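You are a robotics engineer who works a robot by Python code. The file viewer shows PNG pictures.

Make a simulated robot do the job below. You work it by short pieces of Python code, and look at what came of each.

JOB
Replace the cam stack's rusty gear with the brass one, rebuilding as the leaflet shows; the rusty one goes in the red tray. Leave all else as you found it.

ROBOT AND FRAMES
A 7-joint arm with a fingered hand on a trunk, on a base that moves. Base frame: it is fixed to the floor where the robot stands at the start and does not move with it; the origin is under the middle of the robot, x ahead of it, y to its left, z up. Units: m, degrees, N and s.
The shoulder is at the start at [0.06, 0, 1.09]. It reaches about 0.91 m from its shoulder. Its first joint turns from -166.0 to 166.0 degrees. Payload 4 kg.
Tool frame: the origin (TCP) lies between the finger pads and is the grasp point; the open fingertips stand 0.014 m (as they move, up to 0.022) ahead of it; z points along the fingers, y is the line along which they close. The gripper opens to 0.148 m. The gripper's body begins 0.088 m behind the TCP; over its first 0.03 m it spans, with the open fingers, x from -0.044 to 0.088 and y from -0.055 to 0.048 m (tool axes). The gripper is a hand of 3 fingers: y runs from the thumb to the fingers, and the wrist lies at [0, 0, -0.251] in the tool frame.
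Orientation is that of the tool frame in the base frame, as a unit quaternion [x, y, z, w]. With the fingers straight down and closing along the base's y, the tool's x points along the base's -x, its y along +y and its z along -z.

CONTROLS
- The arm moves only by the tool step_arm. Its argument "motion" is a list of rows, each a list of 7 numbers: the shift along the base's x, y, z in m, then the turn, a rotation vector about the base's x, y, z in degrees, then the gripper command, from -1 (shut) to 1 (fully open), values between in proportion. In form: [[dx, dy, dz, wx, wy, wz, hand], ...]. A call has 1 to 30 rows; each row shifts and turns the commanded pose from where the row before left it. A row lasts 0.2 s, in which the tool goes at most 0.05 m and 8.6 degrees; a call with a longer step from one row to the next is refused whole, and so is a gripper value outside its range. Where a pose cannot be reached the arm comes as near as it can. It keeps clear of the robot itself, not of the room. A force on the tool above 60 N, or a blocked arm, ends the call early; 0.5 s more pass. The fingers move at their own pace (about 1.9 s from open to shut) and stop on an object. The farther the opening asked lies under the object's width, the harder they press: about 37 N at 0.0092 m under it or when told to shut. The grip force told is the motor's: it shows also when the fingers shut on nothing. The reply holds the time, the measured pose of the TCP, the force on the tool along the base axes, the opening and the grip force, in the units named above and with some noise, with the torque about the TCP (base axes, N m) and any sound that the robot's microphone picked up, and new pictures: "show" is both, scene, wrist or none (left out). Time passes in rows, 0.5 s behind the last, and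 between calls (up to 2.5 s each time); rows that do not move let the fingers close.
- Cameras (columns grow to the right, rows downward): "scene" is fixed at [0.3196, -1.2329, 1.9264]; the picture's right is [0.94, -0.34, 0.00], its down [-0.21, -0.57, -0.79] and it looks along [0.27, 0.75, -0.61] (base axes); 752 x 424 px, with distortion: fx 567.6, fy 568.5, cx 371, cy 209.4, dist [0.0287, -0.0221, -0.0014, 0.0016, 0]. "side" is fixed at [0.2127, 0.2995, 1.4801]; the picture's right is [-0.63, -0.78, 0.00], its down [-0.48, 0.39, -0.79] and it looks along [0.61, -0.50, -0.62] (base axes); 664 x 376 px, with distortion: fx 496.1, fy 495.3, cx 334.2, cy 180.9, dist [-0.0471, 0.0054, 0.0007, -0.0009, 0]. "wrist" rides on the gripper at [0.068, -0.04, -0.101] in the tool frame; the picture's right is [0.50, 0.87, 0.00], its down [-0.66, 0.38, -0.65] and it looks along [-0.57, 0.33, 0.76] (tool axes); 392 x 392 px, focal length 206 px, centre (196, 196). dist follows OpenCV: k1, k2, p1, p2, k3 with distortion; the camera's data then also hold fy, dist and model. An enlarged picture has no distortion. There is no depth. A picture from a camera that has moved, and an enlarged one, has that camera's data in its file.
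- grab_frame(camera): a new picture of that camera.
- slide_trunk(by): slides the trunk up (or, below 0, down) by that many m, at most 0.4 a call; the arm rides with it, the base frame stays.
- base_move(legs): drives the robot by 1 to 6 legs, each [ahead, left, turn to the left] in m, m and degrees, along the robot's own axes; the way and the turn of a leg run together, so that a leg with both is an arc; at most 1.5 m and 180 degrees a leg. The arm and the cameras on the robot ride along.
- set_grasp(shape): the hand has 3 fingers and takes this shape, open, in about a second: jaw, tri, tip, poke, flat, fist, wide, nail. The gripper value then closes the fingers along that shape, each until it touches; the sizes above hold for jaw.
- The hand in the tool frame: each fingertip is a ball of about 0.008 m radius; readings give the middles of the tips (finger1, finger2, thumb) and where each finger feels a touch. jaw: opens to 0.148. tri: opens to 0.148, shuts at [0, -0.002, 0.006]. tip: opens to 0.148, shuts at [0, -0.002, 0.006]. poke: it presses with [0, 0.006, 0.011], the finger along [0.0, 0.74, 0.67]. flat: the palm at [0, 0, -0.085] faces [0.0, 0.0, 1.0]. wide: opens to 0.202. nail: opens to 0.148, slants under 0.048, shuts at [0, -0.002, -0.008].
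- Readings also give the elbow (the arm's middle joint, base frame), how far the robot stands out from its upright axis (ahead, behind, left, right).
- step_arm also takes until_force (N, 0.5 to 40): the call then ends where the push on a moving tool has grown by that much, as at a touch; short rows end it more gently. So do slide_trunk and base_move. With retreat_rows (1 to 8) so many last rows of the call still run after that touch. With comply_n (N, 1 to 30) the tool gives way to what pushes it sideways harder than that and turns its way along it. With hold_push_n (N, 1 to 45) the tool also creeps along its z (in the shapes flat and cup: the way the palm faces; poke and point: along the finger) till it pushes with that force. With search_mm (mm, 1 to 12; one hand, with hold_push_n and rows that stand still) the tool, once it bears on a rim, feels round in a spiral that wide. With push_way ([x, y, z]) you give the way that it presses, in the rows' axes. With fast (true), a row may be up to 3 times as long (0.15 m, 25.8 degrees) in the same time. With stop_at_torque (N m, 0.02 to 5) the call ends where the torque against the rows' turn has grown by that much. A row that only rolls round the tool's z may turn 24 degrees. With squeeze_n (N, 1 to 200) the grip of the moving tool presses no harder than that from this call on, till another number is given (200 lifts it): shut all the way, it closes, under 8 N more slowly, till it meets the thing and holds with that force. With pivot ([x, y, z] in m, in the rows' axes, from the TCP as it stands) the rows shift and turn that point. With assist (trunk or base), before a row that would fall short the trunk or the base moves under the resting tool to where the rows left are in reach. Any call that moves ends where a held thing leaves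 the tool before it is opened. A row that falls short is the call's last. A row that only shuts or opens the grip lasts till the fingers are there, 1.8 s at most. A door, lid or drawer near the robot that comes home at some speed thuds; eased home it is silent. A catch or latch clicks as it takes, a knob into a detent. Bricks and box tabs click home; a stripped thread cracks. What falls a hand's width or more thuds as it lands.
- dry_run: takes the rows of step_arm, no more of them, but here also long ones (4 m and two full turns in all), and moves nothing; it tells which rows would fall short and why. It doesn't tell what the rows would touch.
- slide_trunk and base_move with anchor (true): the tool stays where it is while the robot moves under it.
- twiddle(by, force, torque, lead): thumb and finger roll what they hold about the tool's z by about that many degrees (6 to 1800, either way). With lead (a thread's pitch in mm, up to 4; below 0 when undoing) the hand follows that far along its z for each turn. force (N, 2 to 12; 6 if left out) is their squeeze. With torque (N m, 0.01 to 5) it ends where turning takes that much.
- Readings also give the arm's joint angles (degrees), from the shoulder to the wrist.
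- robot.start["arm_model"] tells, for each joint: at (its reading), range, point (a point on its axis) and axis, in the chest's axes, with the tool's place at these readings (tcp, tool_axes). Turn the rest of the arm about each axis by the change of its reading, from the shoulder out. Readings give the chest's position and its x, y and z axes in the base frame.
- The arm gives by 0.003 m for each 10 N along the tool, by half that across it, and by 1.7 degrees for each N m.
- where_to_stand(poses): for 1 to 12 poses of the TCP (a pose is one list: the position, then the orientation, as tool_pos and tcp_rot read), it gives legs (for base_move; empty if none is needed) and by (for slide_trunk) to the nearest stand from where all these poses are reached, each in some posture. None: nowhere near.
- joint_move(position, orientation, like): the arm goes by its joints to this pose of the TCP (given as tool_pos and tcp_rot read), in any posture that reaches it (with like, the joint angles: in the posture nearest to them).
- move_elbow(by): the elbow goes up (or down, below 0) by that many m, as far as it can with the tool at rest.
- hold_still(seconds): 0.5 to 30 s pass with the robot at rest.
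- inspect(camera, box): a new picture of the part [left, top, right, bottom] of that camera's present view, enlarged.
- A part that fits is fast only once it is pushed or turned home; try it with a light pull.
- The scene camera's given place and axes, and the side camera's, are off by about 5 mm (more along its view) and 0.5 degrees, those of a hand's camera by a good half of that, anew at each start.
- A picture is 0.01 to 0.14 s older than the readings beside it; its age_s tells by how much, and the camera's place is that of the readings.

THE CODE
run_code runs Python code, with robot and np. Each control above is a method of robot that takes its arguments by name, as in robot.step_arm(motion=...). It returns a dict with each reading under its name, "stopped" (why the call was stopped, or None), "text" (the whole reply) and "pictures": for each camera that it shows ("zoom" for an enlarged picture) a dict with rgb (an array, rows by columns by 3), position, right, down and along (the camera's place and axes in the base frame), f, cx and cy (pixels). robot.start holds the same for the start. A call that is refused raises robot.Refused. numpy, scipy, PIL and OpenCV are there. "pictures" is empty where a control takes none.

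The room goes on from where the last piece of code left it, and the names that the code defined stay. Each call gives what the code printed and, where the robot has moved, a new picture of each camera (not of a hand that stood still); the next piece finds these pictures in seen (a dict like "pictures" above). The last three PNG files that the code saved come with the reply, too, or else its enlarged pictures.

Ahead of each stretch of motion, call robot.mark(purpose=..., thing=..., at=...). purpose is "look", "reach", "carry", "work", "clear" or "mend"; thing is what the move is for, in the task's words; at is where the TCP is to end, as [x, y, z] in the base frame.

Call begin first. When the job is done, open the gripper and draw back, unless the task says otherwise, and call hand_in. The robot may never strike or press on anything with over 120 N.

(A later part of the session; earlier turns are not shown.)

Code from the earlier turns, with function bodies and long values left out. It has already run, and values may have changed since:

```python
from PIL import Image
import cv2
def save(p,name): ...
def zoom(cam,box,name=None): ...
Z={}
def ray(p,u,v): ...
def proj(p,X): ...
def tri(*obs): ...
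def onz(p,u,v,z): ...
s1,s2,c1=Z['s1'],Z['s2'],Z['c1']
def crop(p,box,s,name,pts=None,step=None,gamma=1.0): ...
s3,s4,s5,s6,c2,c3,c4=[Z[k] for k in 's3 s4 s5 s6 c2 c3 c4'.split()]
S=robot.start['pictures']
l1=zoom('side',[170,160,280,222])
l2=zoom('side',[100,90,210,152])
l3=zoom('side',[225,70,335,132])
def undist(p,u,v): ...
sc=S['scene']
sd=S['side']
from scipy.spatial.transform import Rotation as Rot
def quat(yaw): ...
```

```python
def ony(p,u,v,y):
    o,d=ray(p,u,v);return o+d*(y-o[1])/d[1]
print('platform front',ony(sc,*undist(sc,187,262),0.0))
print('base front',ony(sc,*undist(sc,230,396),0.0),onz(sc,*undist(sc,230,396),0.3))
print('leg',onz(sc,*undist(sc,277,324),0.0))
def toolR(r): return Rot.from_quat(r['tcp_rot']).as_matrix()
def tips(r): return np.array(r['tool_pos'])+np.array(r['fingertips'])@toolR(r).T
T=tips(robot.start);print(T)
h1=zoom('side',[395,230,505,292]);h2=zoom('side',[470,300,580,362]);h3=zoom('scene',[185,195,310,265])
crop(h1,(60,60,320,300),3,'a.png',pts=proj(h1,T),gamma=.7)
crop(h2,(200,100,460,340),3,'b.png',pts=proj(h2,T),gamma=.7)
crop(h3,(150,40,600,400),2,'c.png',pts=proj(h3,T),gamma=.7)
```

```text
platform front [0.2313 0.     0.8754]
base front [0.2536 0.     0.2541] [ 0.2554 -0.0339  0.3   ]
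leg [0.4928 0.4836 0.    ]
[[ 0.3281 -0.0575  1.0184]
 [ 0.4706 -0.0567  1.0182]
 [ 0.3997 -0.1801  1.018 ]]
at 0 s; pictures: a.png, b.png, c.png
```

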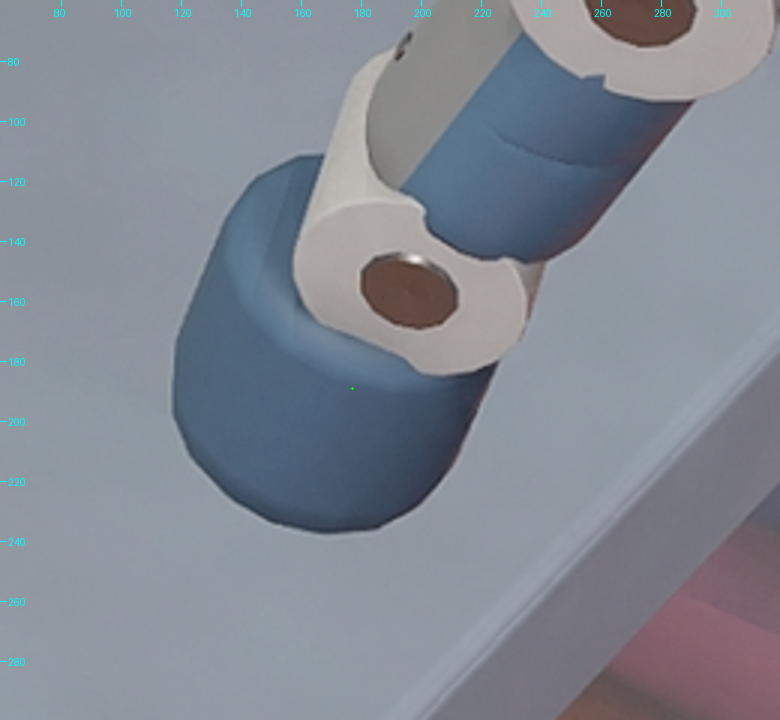

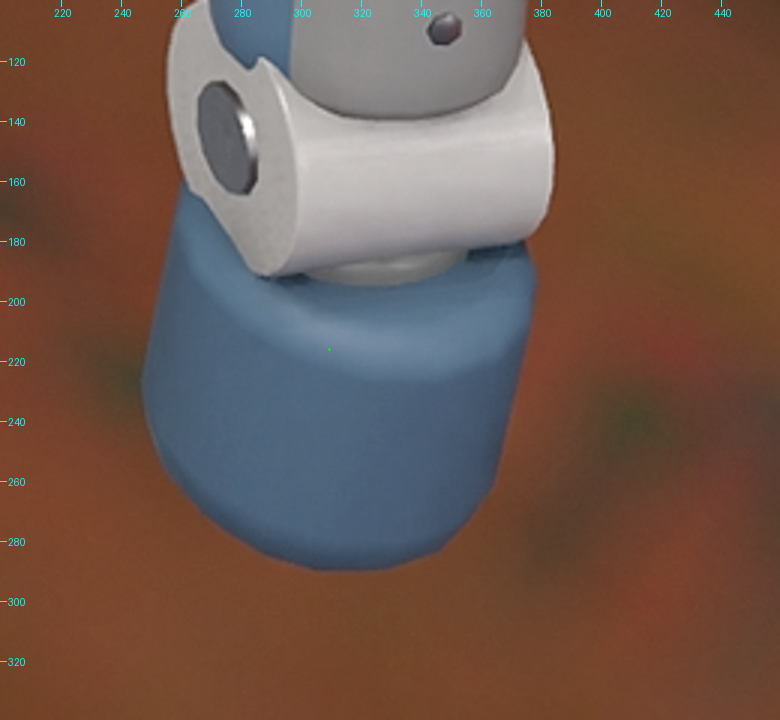

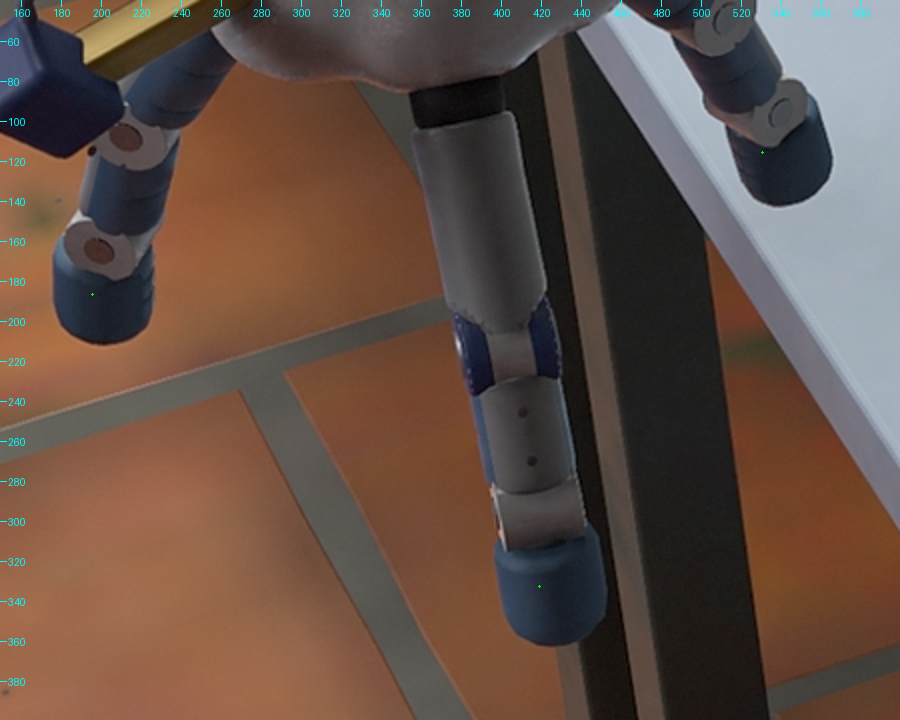

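```python
robot.mark(purpose="reach",thing="cam stack",at=[0.65,-0.298,1.024])
r=robot.base_move(legs=[[0.25,-0.2,0]])
print(r['text'])
g=robot.grab_frame(camera='wrist');print(g.keys(),g['text'])
```

```text
t: 2.5
tool_pos: [0.6486, -0.2961, 1.024]
tcp_rot: [-0.001, 1.0, 0.0, 0.001]
wrist_force: [0.6, 0.1, -0.2]
torque: [-0.03, -0.01, -0.01]
width: 0.1479
gripper_force: 0.0
shape: jaw
fingertips: [[0.0715, 0.0405, 0.0057], [-0.071, 0.0411, 0.0061], [0.0002, -0.0822, 0.0062]]
joint angles: [-2.8, 5.0, -19.8, 118.7, 2.0, 56.6, -108.1]
elbow: [0.3737, -0.2105, 1.4214]
trunk travel left (down, up): [-0.525, 0.065]
robot x, y, heading: [0.2449, -0.1995, 0.0]
stands out: [0.483, 0.315, 0.328, 0.288]
chest position: [0.2487, -0.1993, 1.0906]
chest axes: [[1.0, -0.0001, -0.0004], [0.0001, 1.0, 0.0001], [0.0004, -0.0001, 1.0]]
dict_keys(['stopped', 'text', 'taken', 'pictures']) taken
at 3 s; pictures: scene, wrist, side
```

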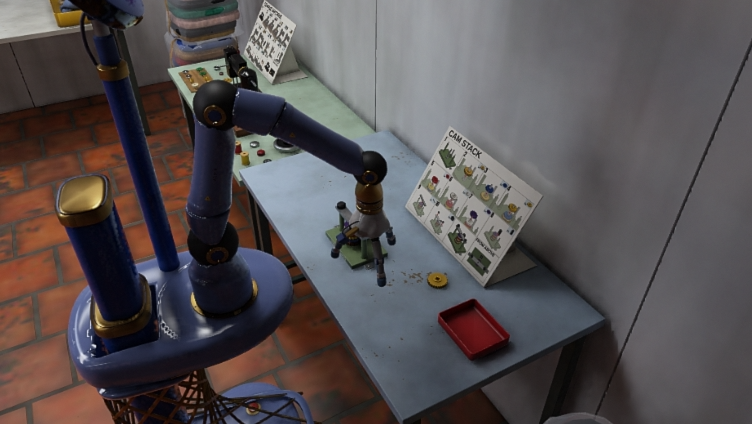

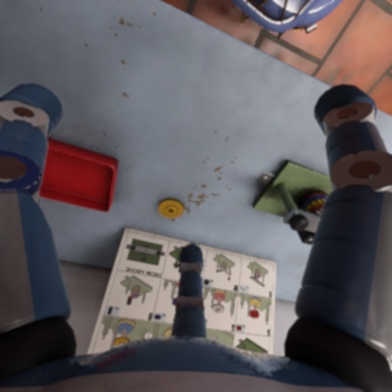

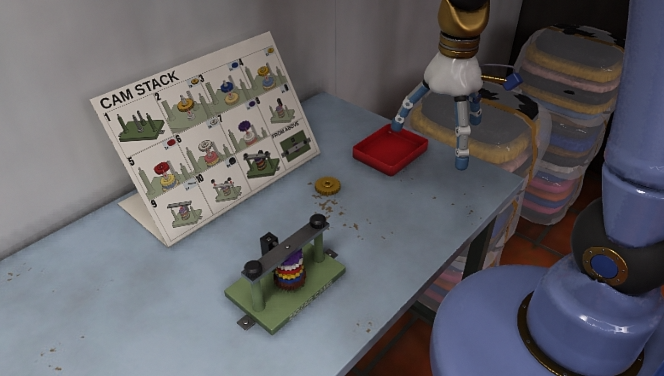

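```python
r0=r
Z['w0a']=zoom('wrist',[138,177,204,243],'a.png')
Z['w0b']=zoom('wrist',[245,155,345,255],'b.png')
Z['sdh']=zoom('side',[380,110,490,172],'c.png')
Z['sch']=zoom('scene',[310,225,435,295])
LOG=[]
cur=r
def yaw_of(r):
    R=toolR(r);return np.degrees(np.arctan2(-R[0,1],R[1,1]))
def gval(w): return float(np.clip(-1+2*w/0.148,-1,1))
G=1.0
def brief(r):
    R=toolR(r)
    s=f"t {r['t']} pos {np.array(r['tool_pos'])} yaw {yaw_of(r):.2f} tilt {np.degrees(R[:2,2]).round(2)} F {r['wrist_force']} T {r['torque']} w {r['width']} gf {r['gripper_force']} stop {r['stopped']}"
    for k in r:
        if k not in ('stopped','text','t','tool_pos','tcp_rot','wrist_force','torque','width','gripper_force','shape','fingertips','joint angles','elbow','trunk travel left (down, up)','robot x, y, heading','stands out','chest position','chest axes','pictures'): s+=f" | {k}: {r[k]}"
    print(s)
def step(rows,quiet=False,**kw):
    global cur,G
    rows=[[float(x) for x in row] for row in rows]
    r=robot.step_arm(motion=rows,**kw);cur=r;G=rows[-1][6];LOG.append({k:v for k,v in r.items() if k!='pictures'})
    if not quiet: brief(r)
    return r
def plan(wps,yaw=None,g=None,v=0.20,acc=0.35,rad=0.03,gspan=(0,1),yspan=(0,1),nmin=1,start=None,level=True):
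    # polyline with rounded corners, smooth speed profile, turn and finger change spread on the way
    P=[np.array(cur['tool_pos'] if start is None else start,float)]+[np.array(w,float) for w in wps]
    pts=[P[0]]
    for i in range(1,len(P)-1):
        a=P[i-1]-P[i];b=P[i+1]-P[i];la=np.linalg.norm(a);lb=np.linalg.norm(b)
        ra=min(rad,la*(0.5 if i>1 else 0.6));rb=min(rad,lb*(0.5 if i<len(P)-2 else 0.6))
        A=P[i]+a/la*ra;B=P[i]+b/lb*rb
        for t in np.linspace(0,1,15): pts.append((1-t)**2*A+2*t*(1-t)*P[i]+t*t*B)
    pts.append(P[-1]);pts=np.array(pts)
    s=np.r_[0,np.cumsum(np.linalg.norm(np.diff(pts,axis=0),axis=1))];L=s[-1]
    Rc=Rot.from_quat(cur['tcp_rot'])
    rv=np.zeros(3) if yaw is None else (Rot.from_quat(quat(yaw))*Rc.inv()).as_rotvec(degrees=True)
    if not level: rv[:2]=0
    Tt=max(1.5*L/v,np.sqrt(6*L/acc),1.5*np.linalg.norm(rv)/(38*(yspan[1]-yspan[0])))
    n=int(min(30,max(nmin,np.ceil(Tt/0.2))))
    sm=lambda t:(lambda t:t*t*(3-2*t))(np.clip(t,0,1))
    tt=np.linspace(0,1,n+1);ss=sm(tt)*L
    X=np.stack([np.interp(ss,s,pts[:,k]) for k in range(3)],1)
    yy=sm((tt-yspan[0])/(yspan[1]-yspan[0]))
    gg=np.full(n+1,G) if g is None else G+(g-G)*np.clip((tt-gspan[0])/(gspan[1]-gspan[0]),0,1)
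    return [list(X[i+1]-X[i])+list(rv*(yy[i+1]-yy[i]))+[gg[i+1]] for i in range(n)]
def go(wps,yaw=None,g=None,kw={},**k): return step(plan(wps,yaw,g,**k),**kw)
rows=plan([[0.7135,-0.073,1.0],[0.7135,-0.073,0.942]],39,gval(0.05),rad=0.06)
print(len(rows));print(robot.dry_run(motion=[[float(x) for x in r_] for r_ in rows])['text'])
```

```text
11
every row is in reach
fingertips at the last pose, as now bent (base frame): [[0.633, -0.086, 0.936], [0.743, 0.003, 0.936], [0.765, -0.137, 0.936]]
at 3 s; pictures: scene, wrist, side, a.png, b.png, c.png
```

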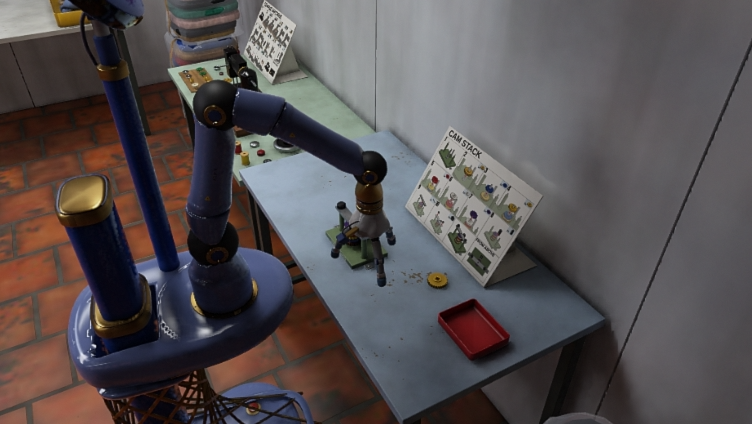

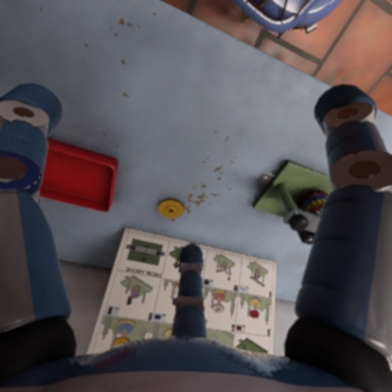

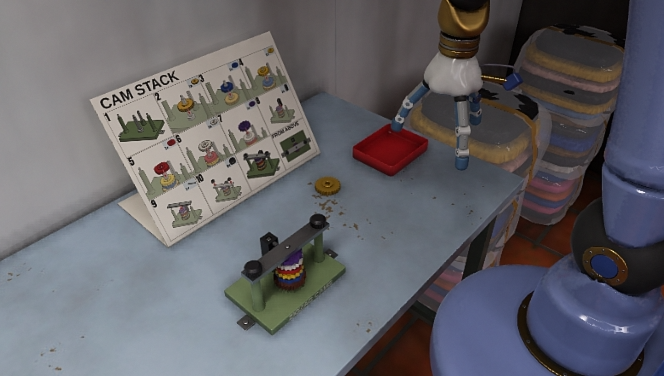

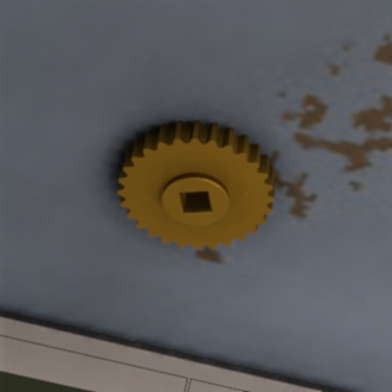

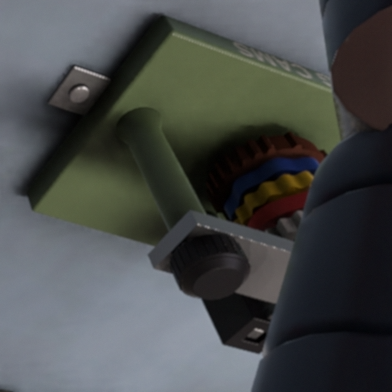

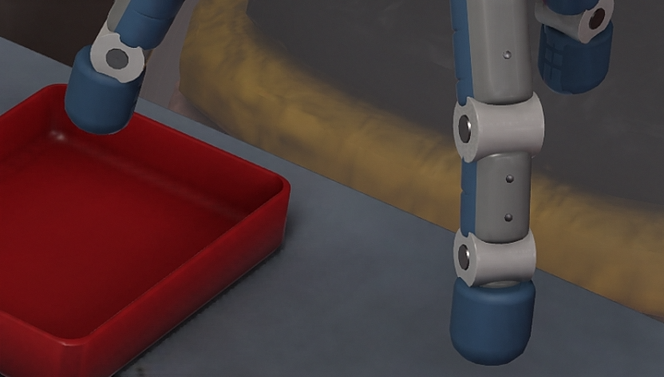

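```python
w0a,w0b=Z['w0a'],Z['w0b']
print(proj(w0a,[0.8773,-0.2249,0.8086]),'obs 196,201')
print(proj(w0b,[[0.7135,-0.073,0.9106],[0.7181,-0.1026,0.8008],[0.7028,-0.0902,0.8948]]),'obs 218,281; 79,94; ')
robot.mark(purpose="reach",thing="right knob",at=[0.7135,-0.073,0.910])
r=robot.set_grasp(shape='tri');cur=r;brief(r);print(r['fingertips'])
r=go([[0.7135,-0.073,1.0],[0.7135,-0.073,0.942]],39,gval(0.05),rad=0.06,gspan=(0,0.7))
print(r['fingertips'],r['joint angles'],r['elbow'],r['chest position'])
Z['h1s']=zoom('side',[265,175,375,237],'a.png')
Z['h1c']=zoom('scene',[300,185,425,255],'b.png')
Z['h1w']=zoom('wrist',[116,90,276,250],'c.png')
```

```text
[197.9103 196.8656] obs 196,201
[[207.0585 278.7394]
 [ 74.7337  94.911 ]
 [182.964  219.2756]] obs 218,281; 79,94; 
t 3.5 pos [ 0.6487 -0.2954  1.024 ] yaw 0.11 tilt [0.11 0.  ] F [-0.1, 0.1, 0.3] T [0.02, -0.01, 0.01] w 0.1479 gf 0.0 stop None
[[0.0715, 0.0405, 0.0057], [-0.071, 0.0411, 0.0061], [0.0002, -0.0822, 0.0062]]
t 6.0 pos [ 0.7117 -0.0745  0.9407] yaw 38.90 tilt [-0.22 -0.08] F [-0.4, -0.5, -0.3] T [-0.01, -0.05, -0.01] w 0.049 gf 0.1 stop None | joints allow a turn about the tool's z of: [340.0, -110.0]
[[0.0279, 0.0159, 0.0053], [-0.0285, 0.0162, 0.006], [-0.0002, -0.0329, 0.0055]] [-18.0, 22.4, -0.9, 110.7, 0.3, 47.0, -112.0] [0.4646, -0.1526, 1.3866] [0.2484, -0.1983, 1.0895]
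at 6 s; pictures: scene, wrist, side, a.png, b.png, c.png
```

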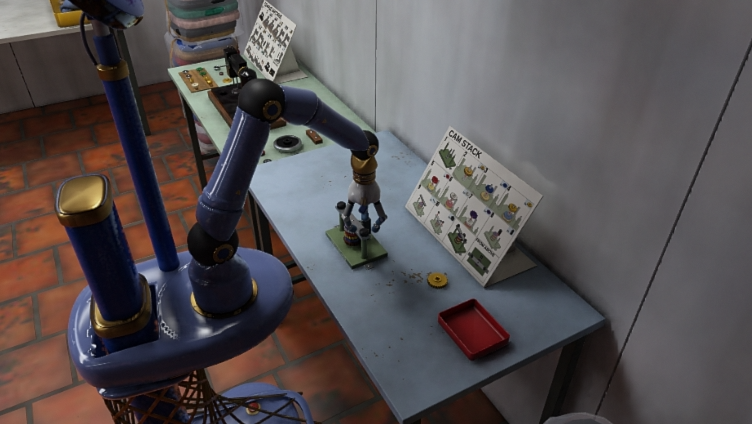

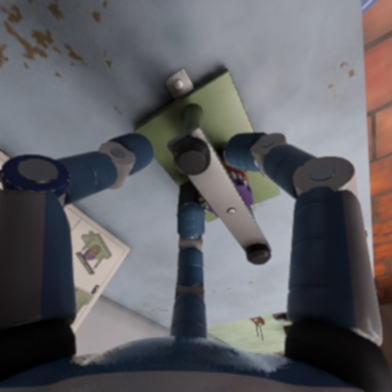

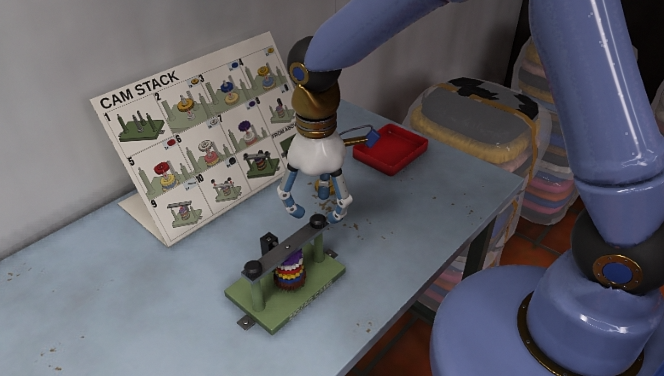

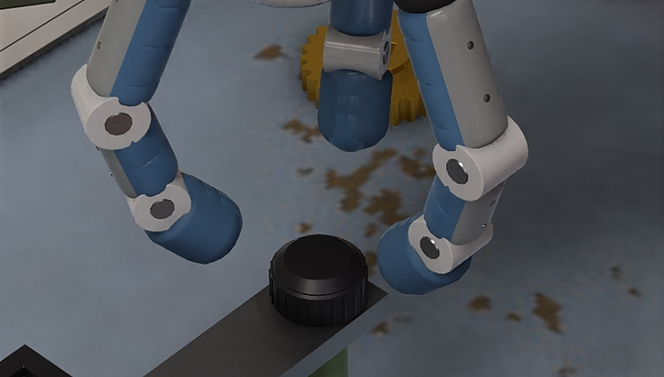

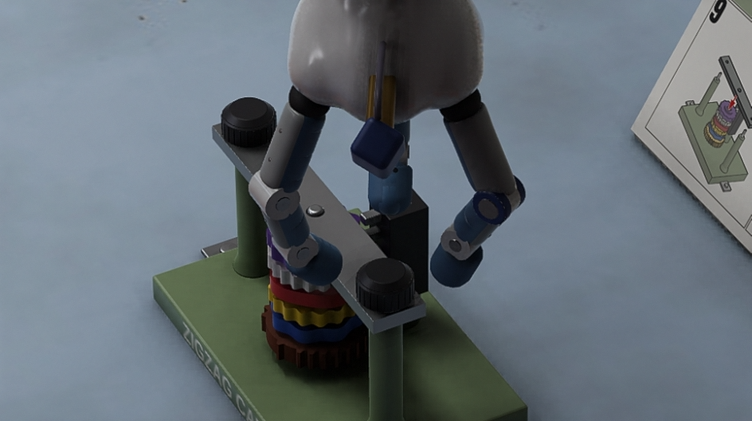

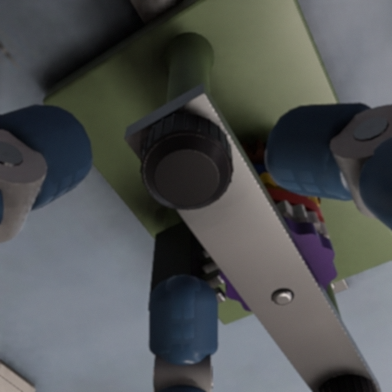

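```python
r1=cur
def circ3(C,R,n=60,axis=None):
    t=np.linspace(0,2*np.pi,n,endpoint=False)
    if axis is None: a=np.array([1.,0,0]);b=np.array([0,1.,0])
    else:
        axis=np.array(axis)/np.linalg.norm(axis);a=np.cross(axis,[0.3,0.2,1]);a/=np.linalg.norm(a);b=np.cross(axis,a)
    return np.array(C)+R*(np.outer(np.cos(t),a)+np.outer(np.sin(t),b))
def ballpts(p,C,R): return np.vstack([circ3(C,R,axis=np.array(C)-p['position']),[C]])
T=tips(r1);print(T)
h1s,h1c,h1w=Z['h1s'],Z['h1c'],Z['h1w']
def tp(p,T,R=0.010): return proj(p,np.vstack([ballpts(p,C,R) for C in T]))
crop(h1s,(90,30,530,330),3,'a.png',pts=tp(h1s,T),gamma=.7)
crop(h1c,(240,140,530,330),4,'b.png',pts=tp(h1c,T),gamma=.6)
crop(h1w,(0,60,392,392),3,'c.png',pts=tp(h1w,T),gamma=.6)
```

```text
[[ 0.68   -0.0797  0.9355]
 [ 0.7237 -0.044   0.9346]
 [ 0.7325 -0.1     0.9352]]
at 6 s; pictures: a.png, b.png, c.png
```

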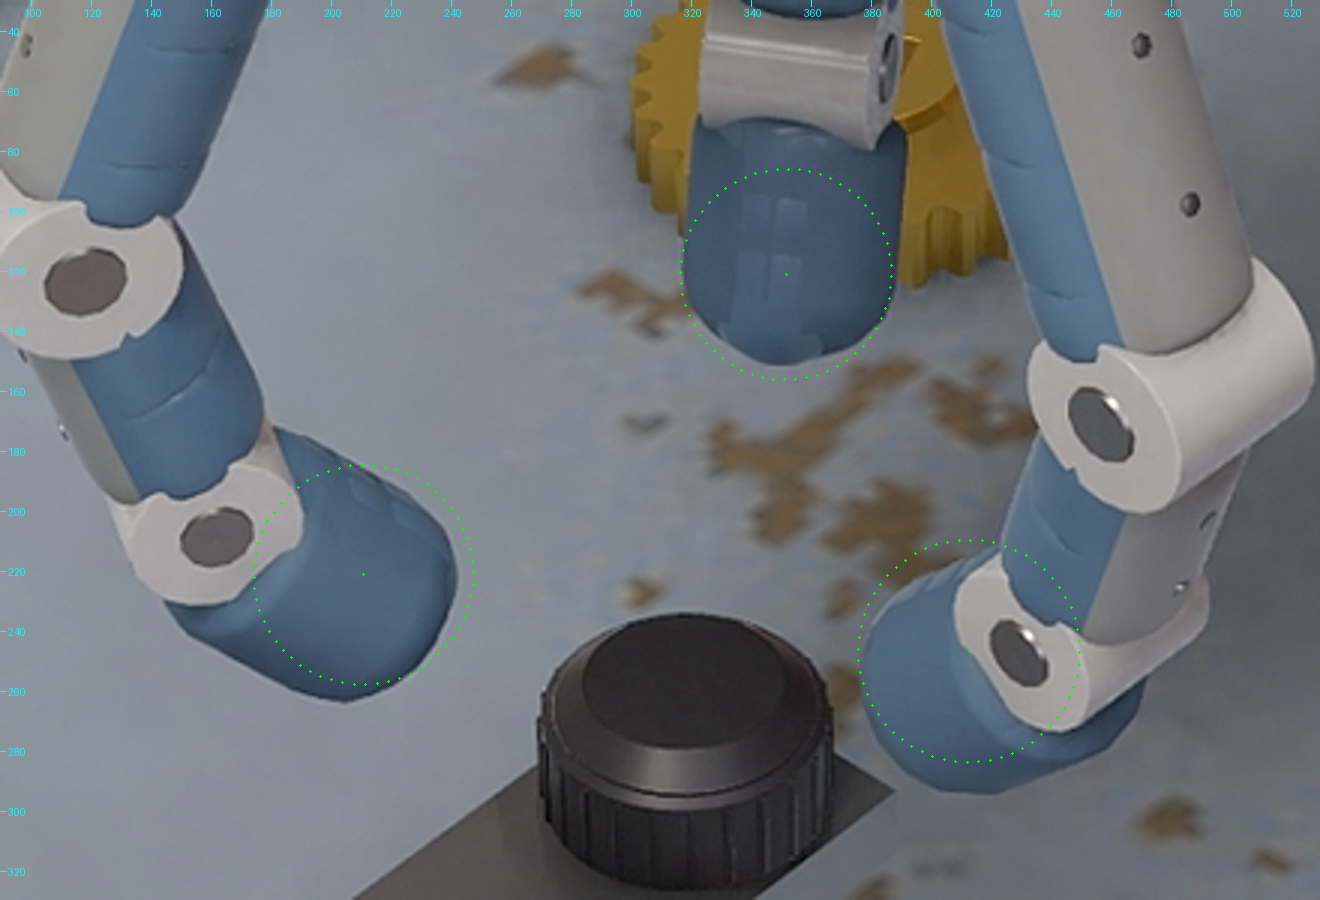

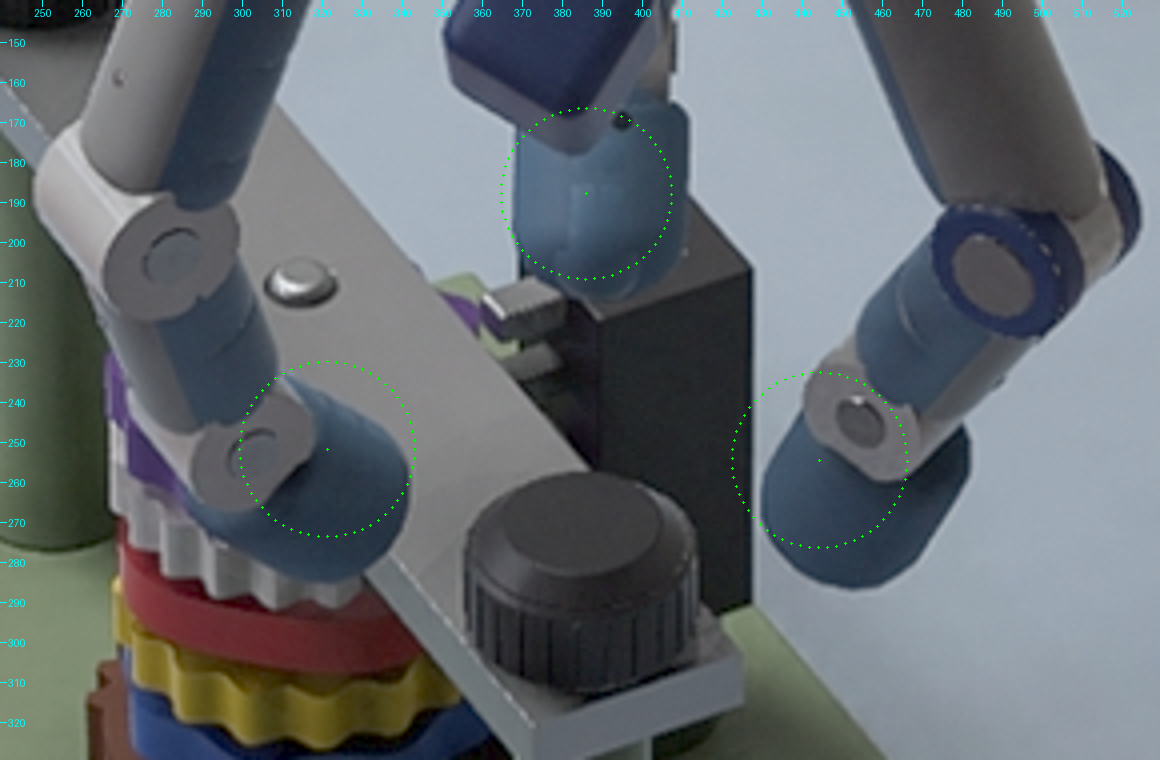

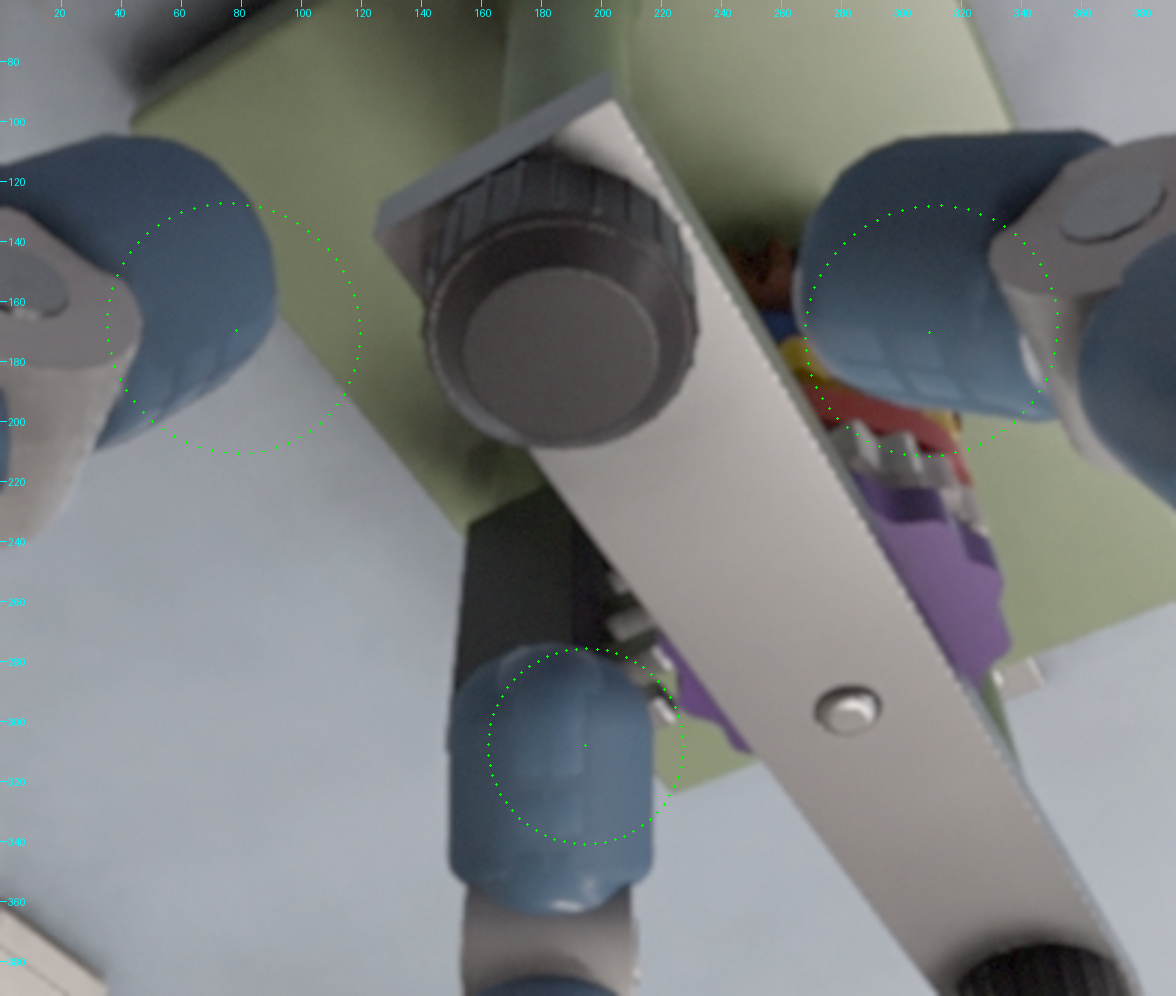

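```python
Z['h1w2']=zoom('wrist',[158,118,224,184]);Z['h1w3']=zoom('wrist',[210,195,285,270]);Z['h1w4']=zoom('wrist',[150,55,240,145])
Z['h1w5']=zoom('wrist',[0,130,130,260]);Z['h1w6']=zoom('wrist',[240,110,370,240]);Z['h1w7']=zoom('wrist',[0,0,130,130])
def montage(items,name,cols=2):
    ims=[]
    for it in items:
        crop(*it[:3],'_t.png',**(it[3] if len(it)>3 else {}));ims.append(Image.open('_t.png').copy())
    import os;os.remove('_t.png')
    w=max(i.width for i in ims);h=max(i.height for i in ims);rows=(len(ims)+cols-1)//cols
    M=Image.new('RGB',(w*min(cols,len(ims)),h*rows))
    for k,i in enumerate(ims): M.paste(i,((k%cols)*w,(k//cols)*h))
    M.save(name)
F=(0,0,392,392);gm=dict(gamma=.6)
montage([(Z['h1w2'],F,2,gm),(Z['h1w3'],F,2,gm)],'a.png')
montage([(Z['h1w4'],F,2,gm),(Z['h1w7'],F,2,gm)],'b.png')
montage([(Z['h1w5'],F,2,gm),(Z['h1w6'],F,2,gm)],'c.png')
```

```text
at 6 s; pictures: a.png, b.png, c.png
```

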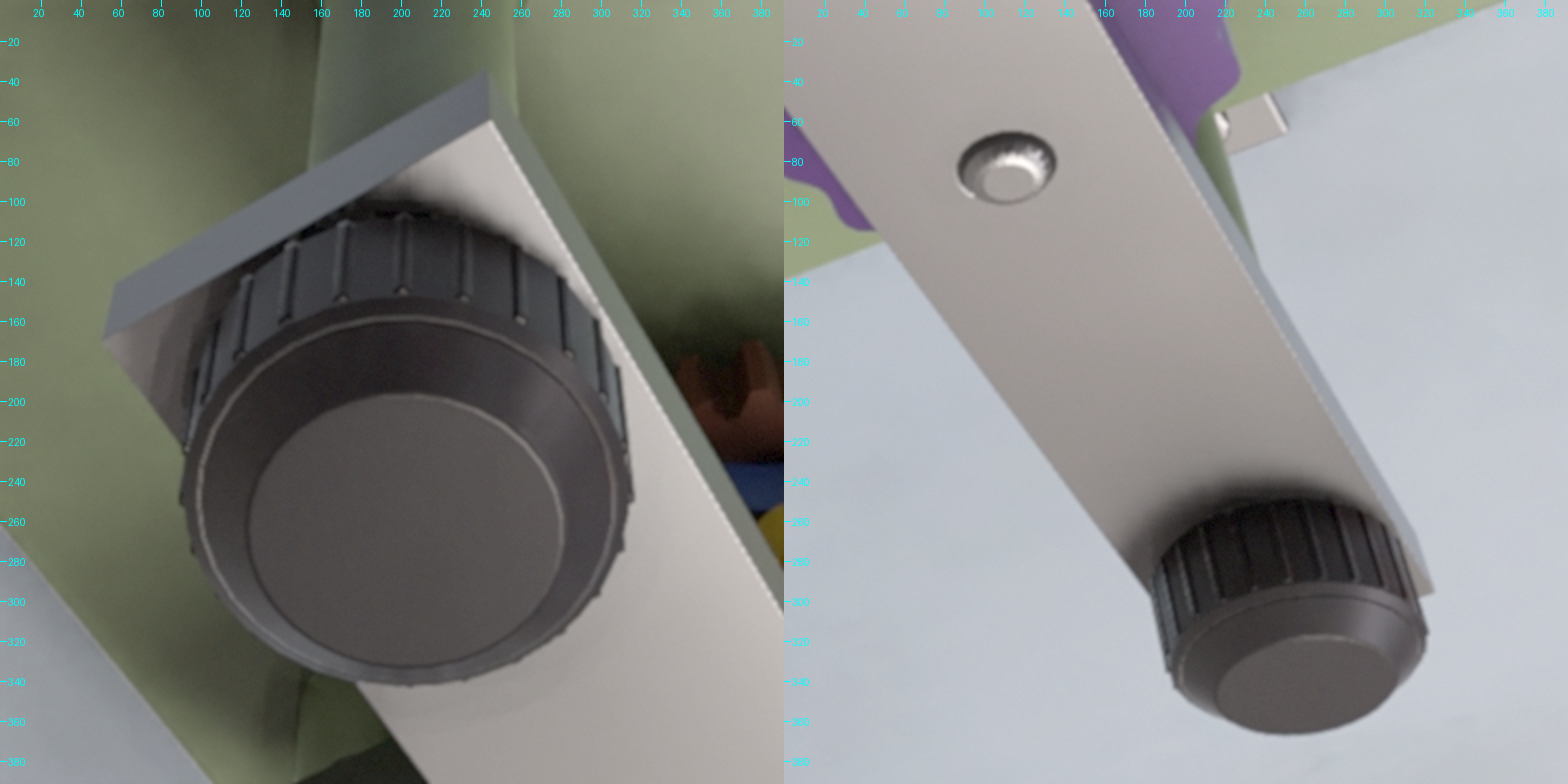

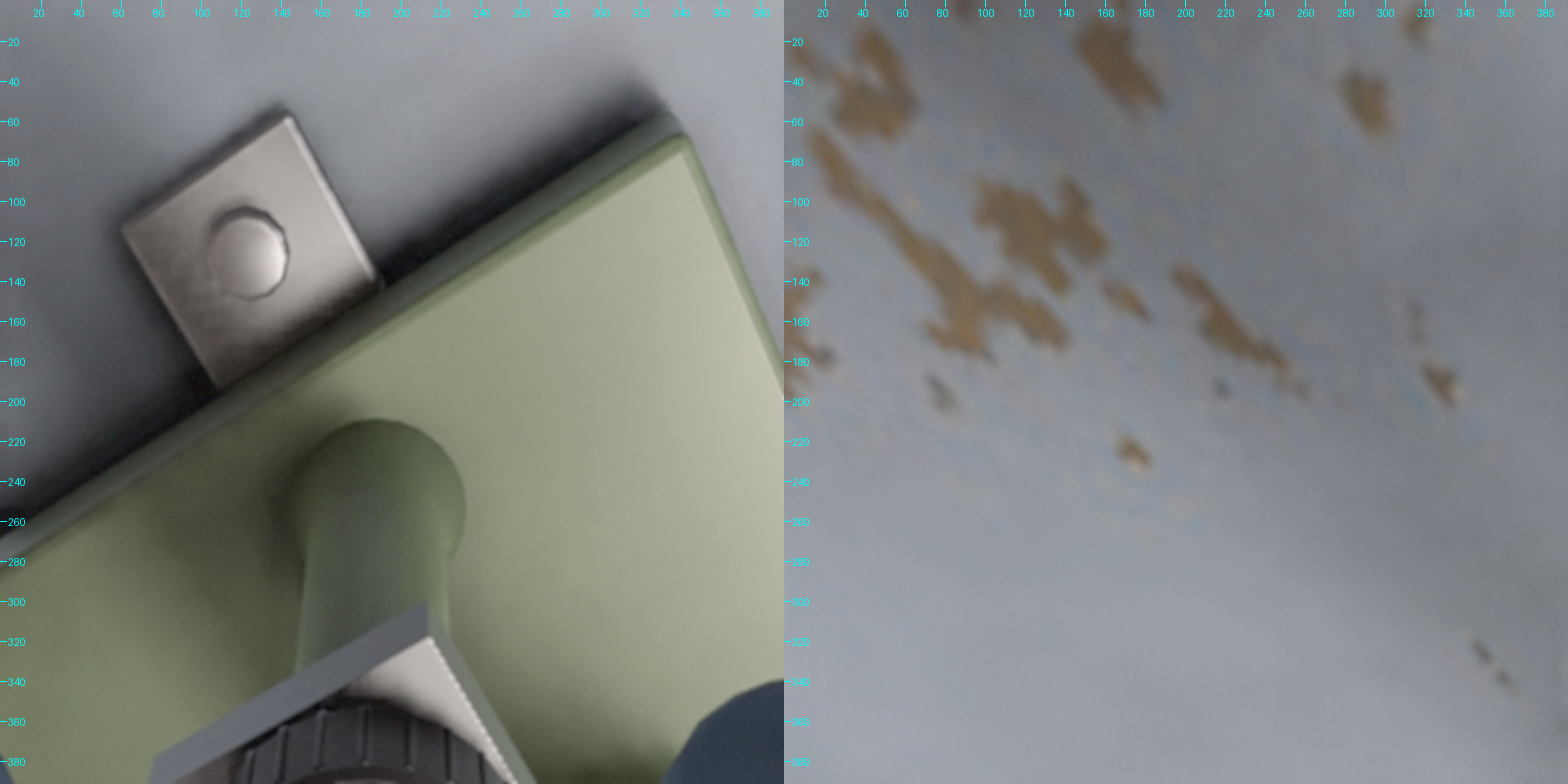

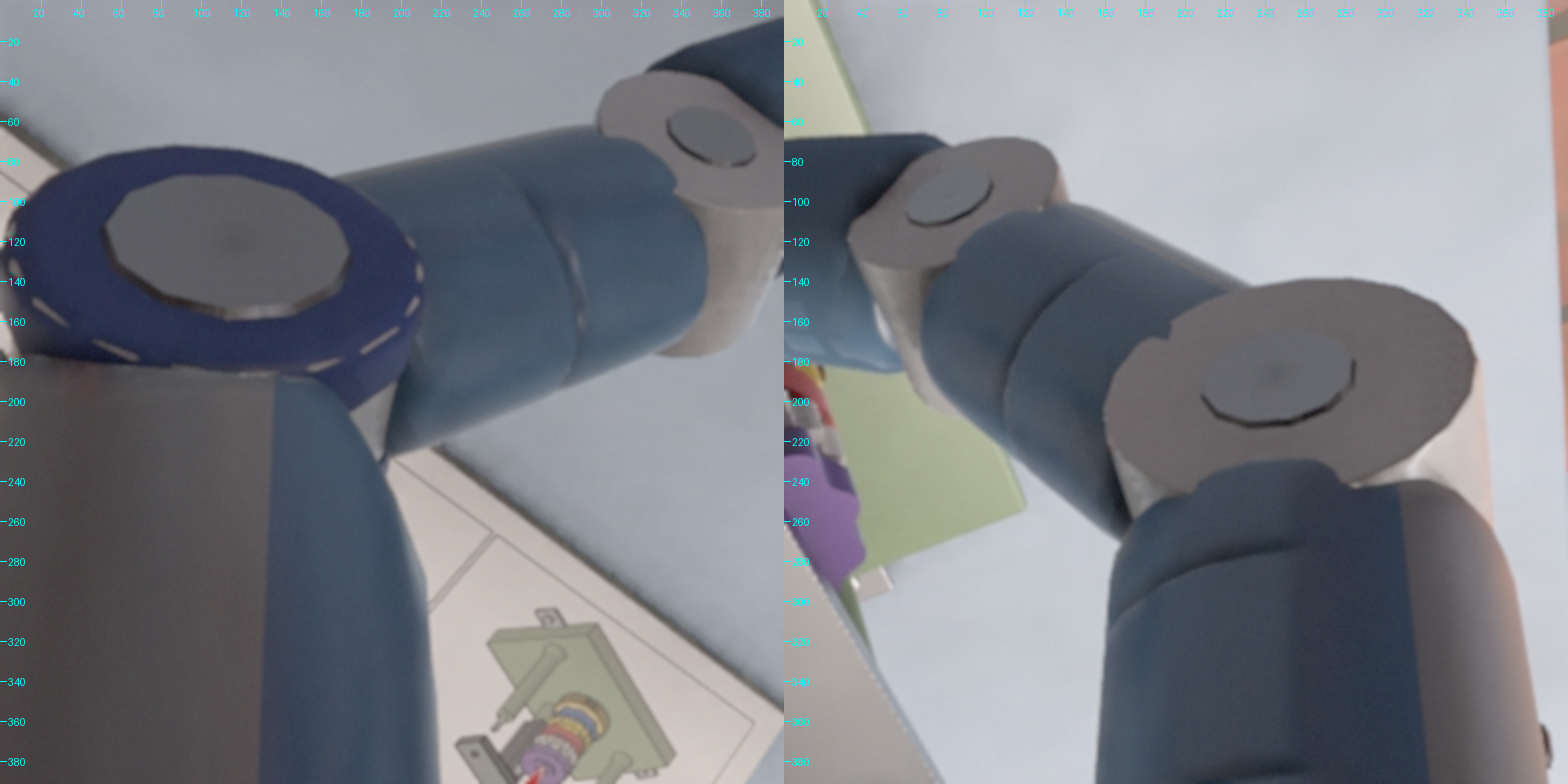

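```python
montage([(s1,(450,20,650,160),4,gm),(s2,(30,80,230,250),4,gm),(s1,(530,240,650,320),4,gm),(c2,(280,180,480,310),4,gm)],'a.png')
montage([(c1,(200,20,320,110),6,gm),(s3,(260,130,380,220),6,gm),(c3,(320,160,440,250),6,gm),(w0a,(140,155,260,245),6,gm)],'b.png')
crop(w0b,(10,0,300,360),3,'c.png',gamma=.5)
```

```text
at 6 s; pictures: a.png, b.png, c.png
```

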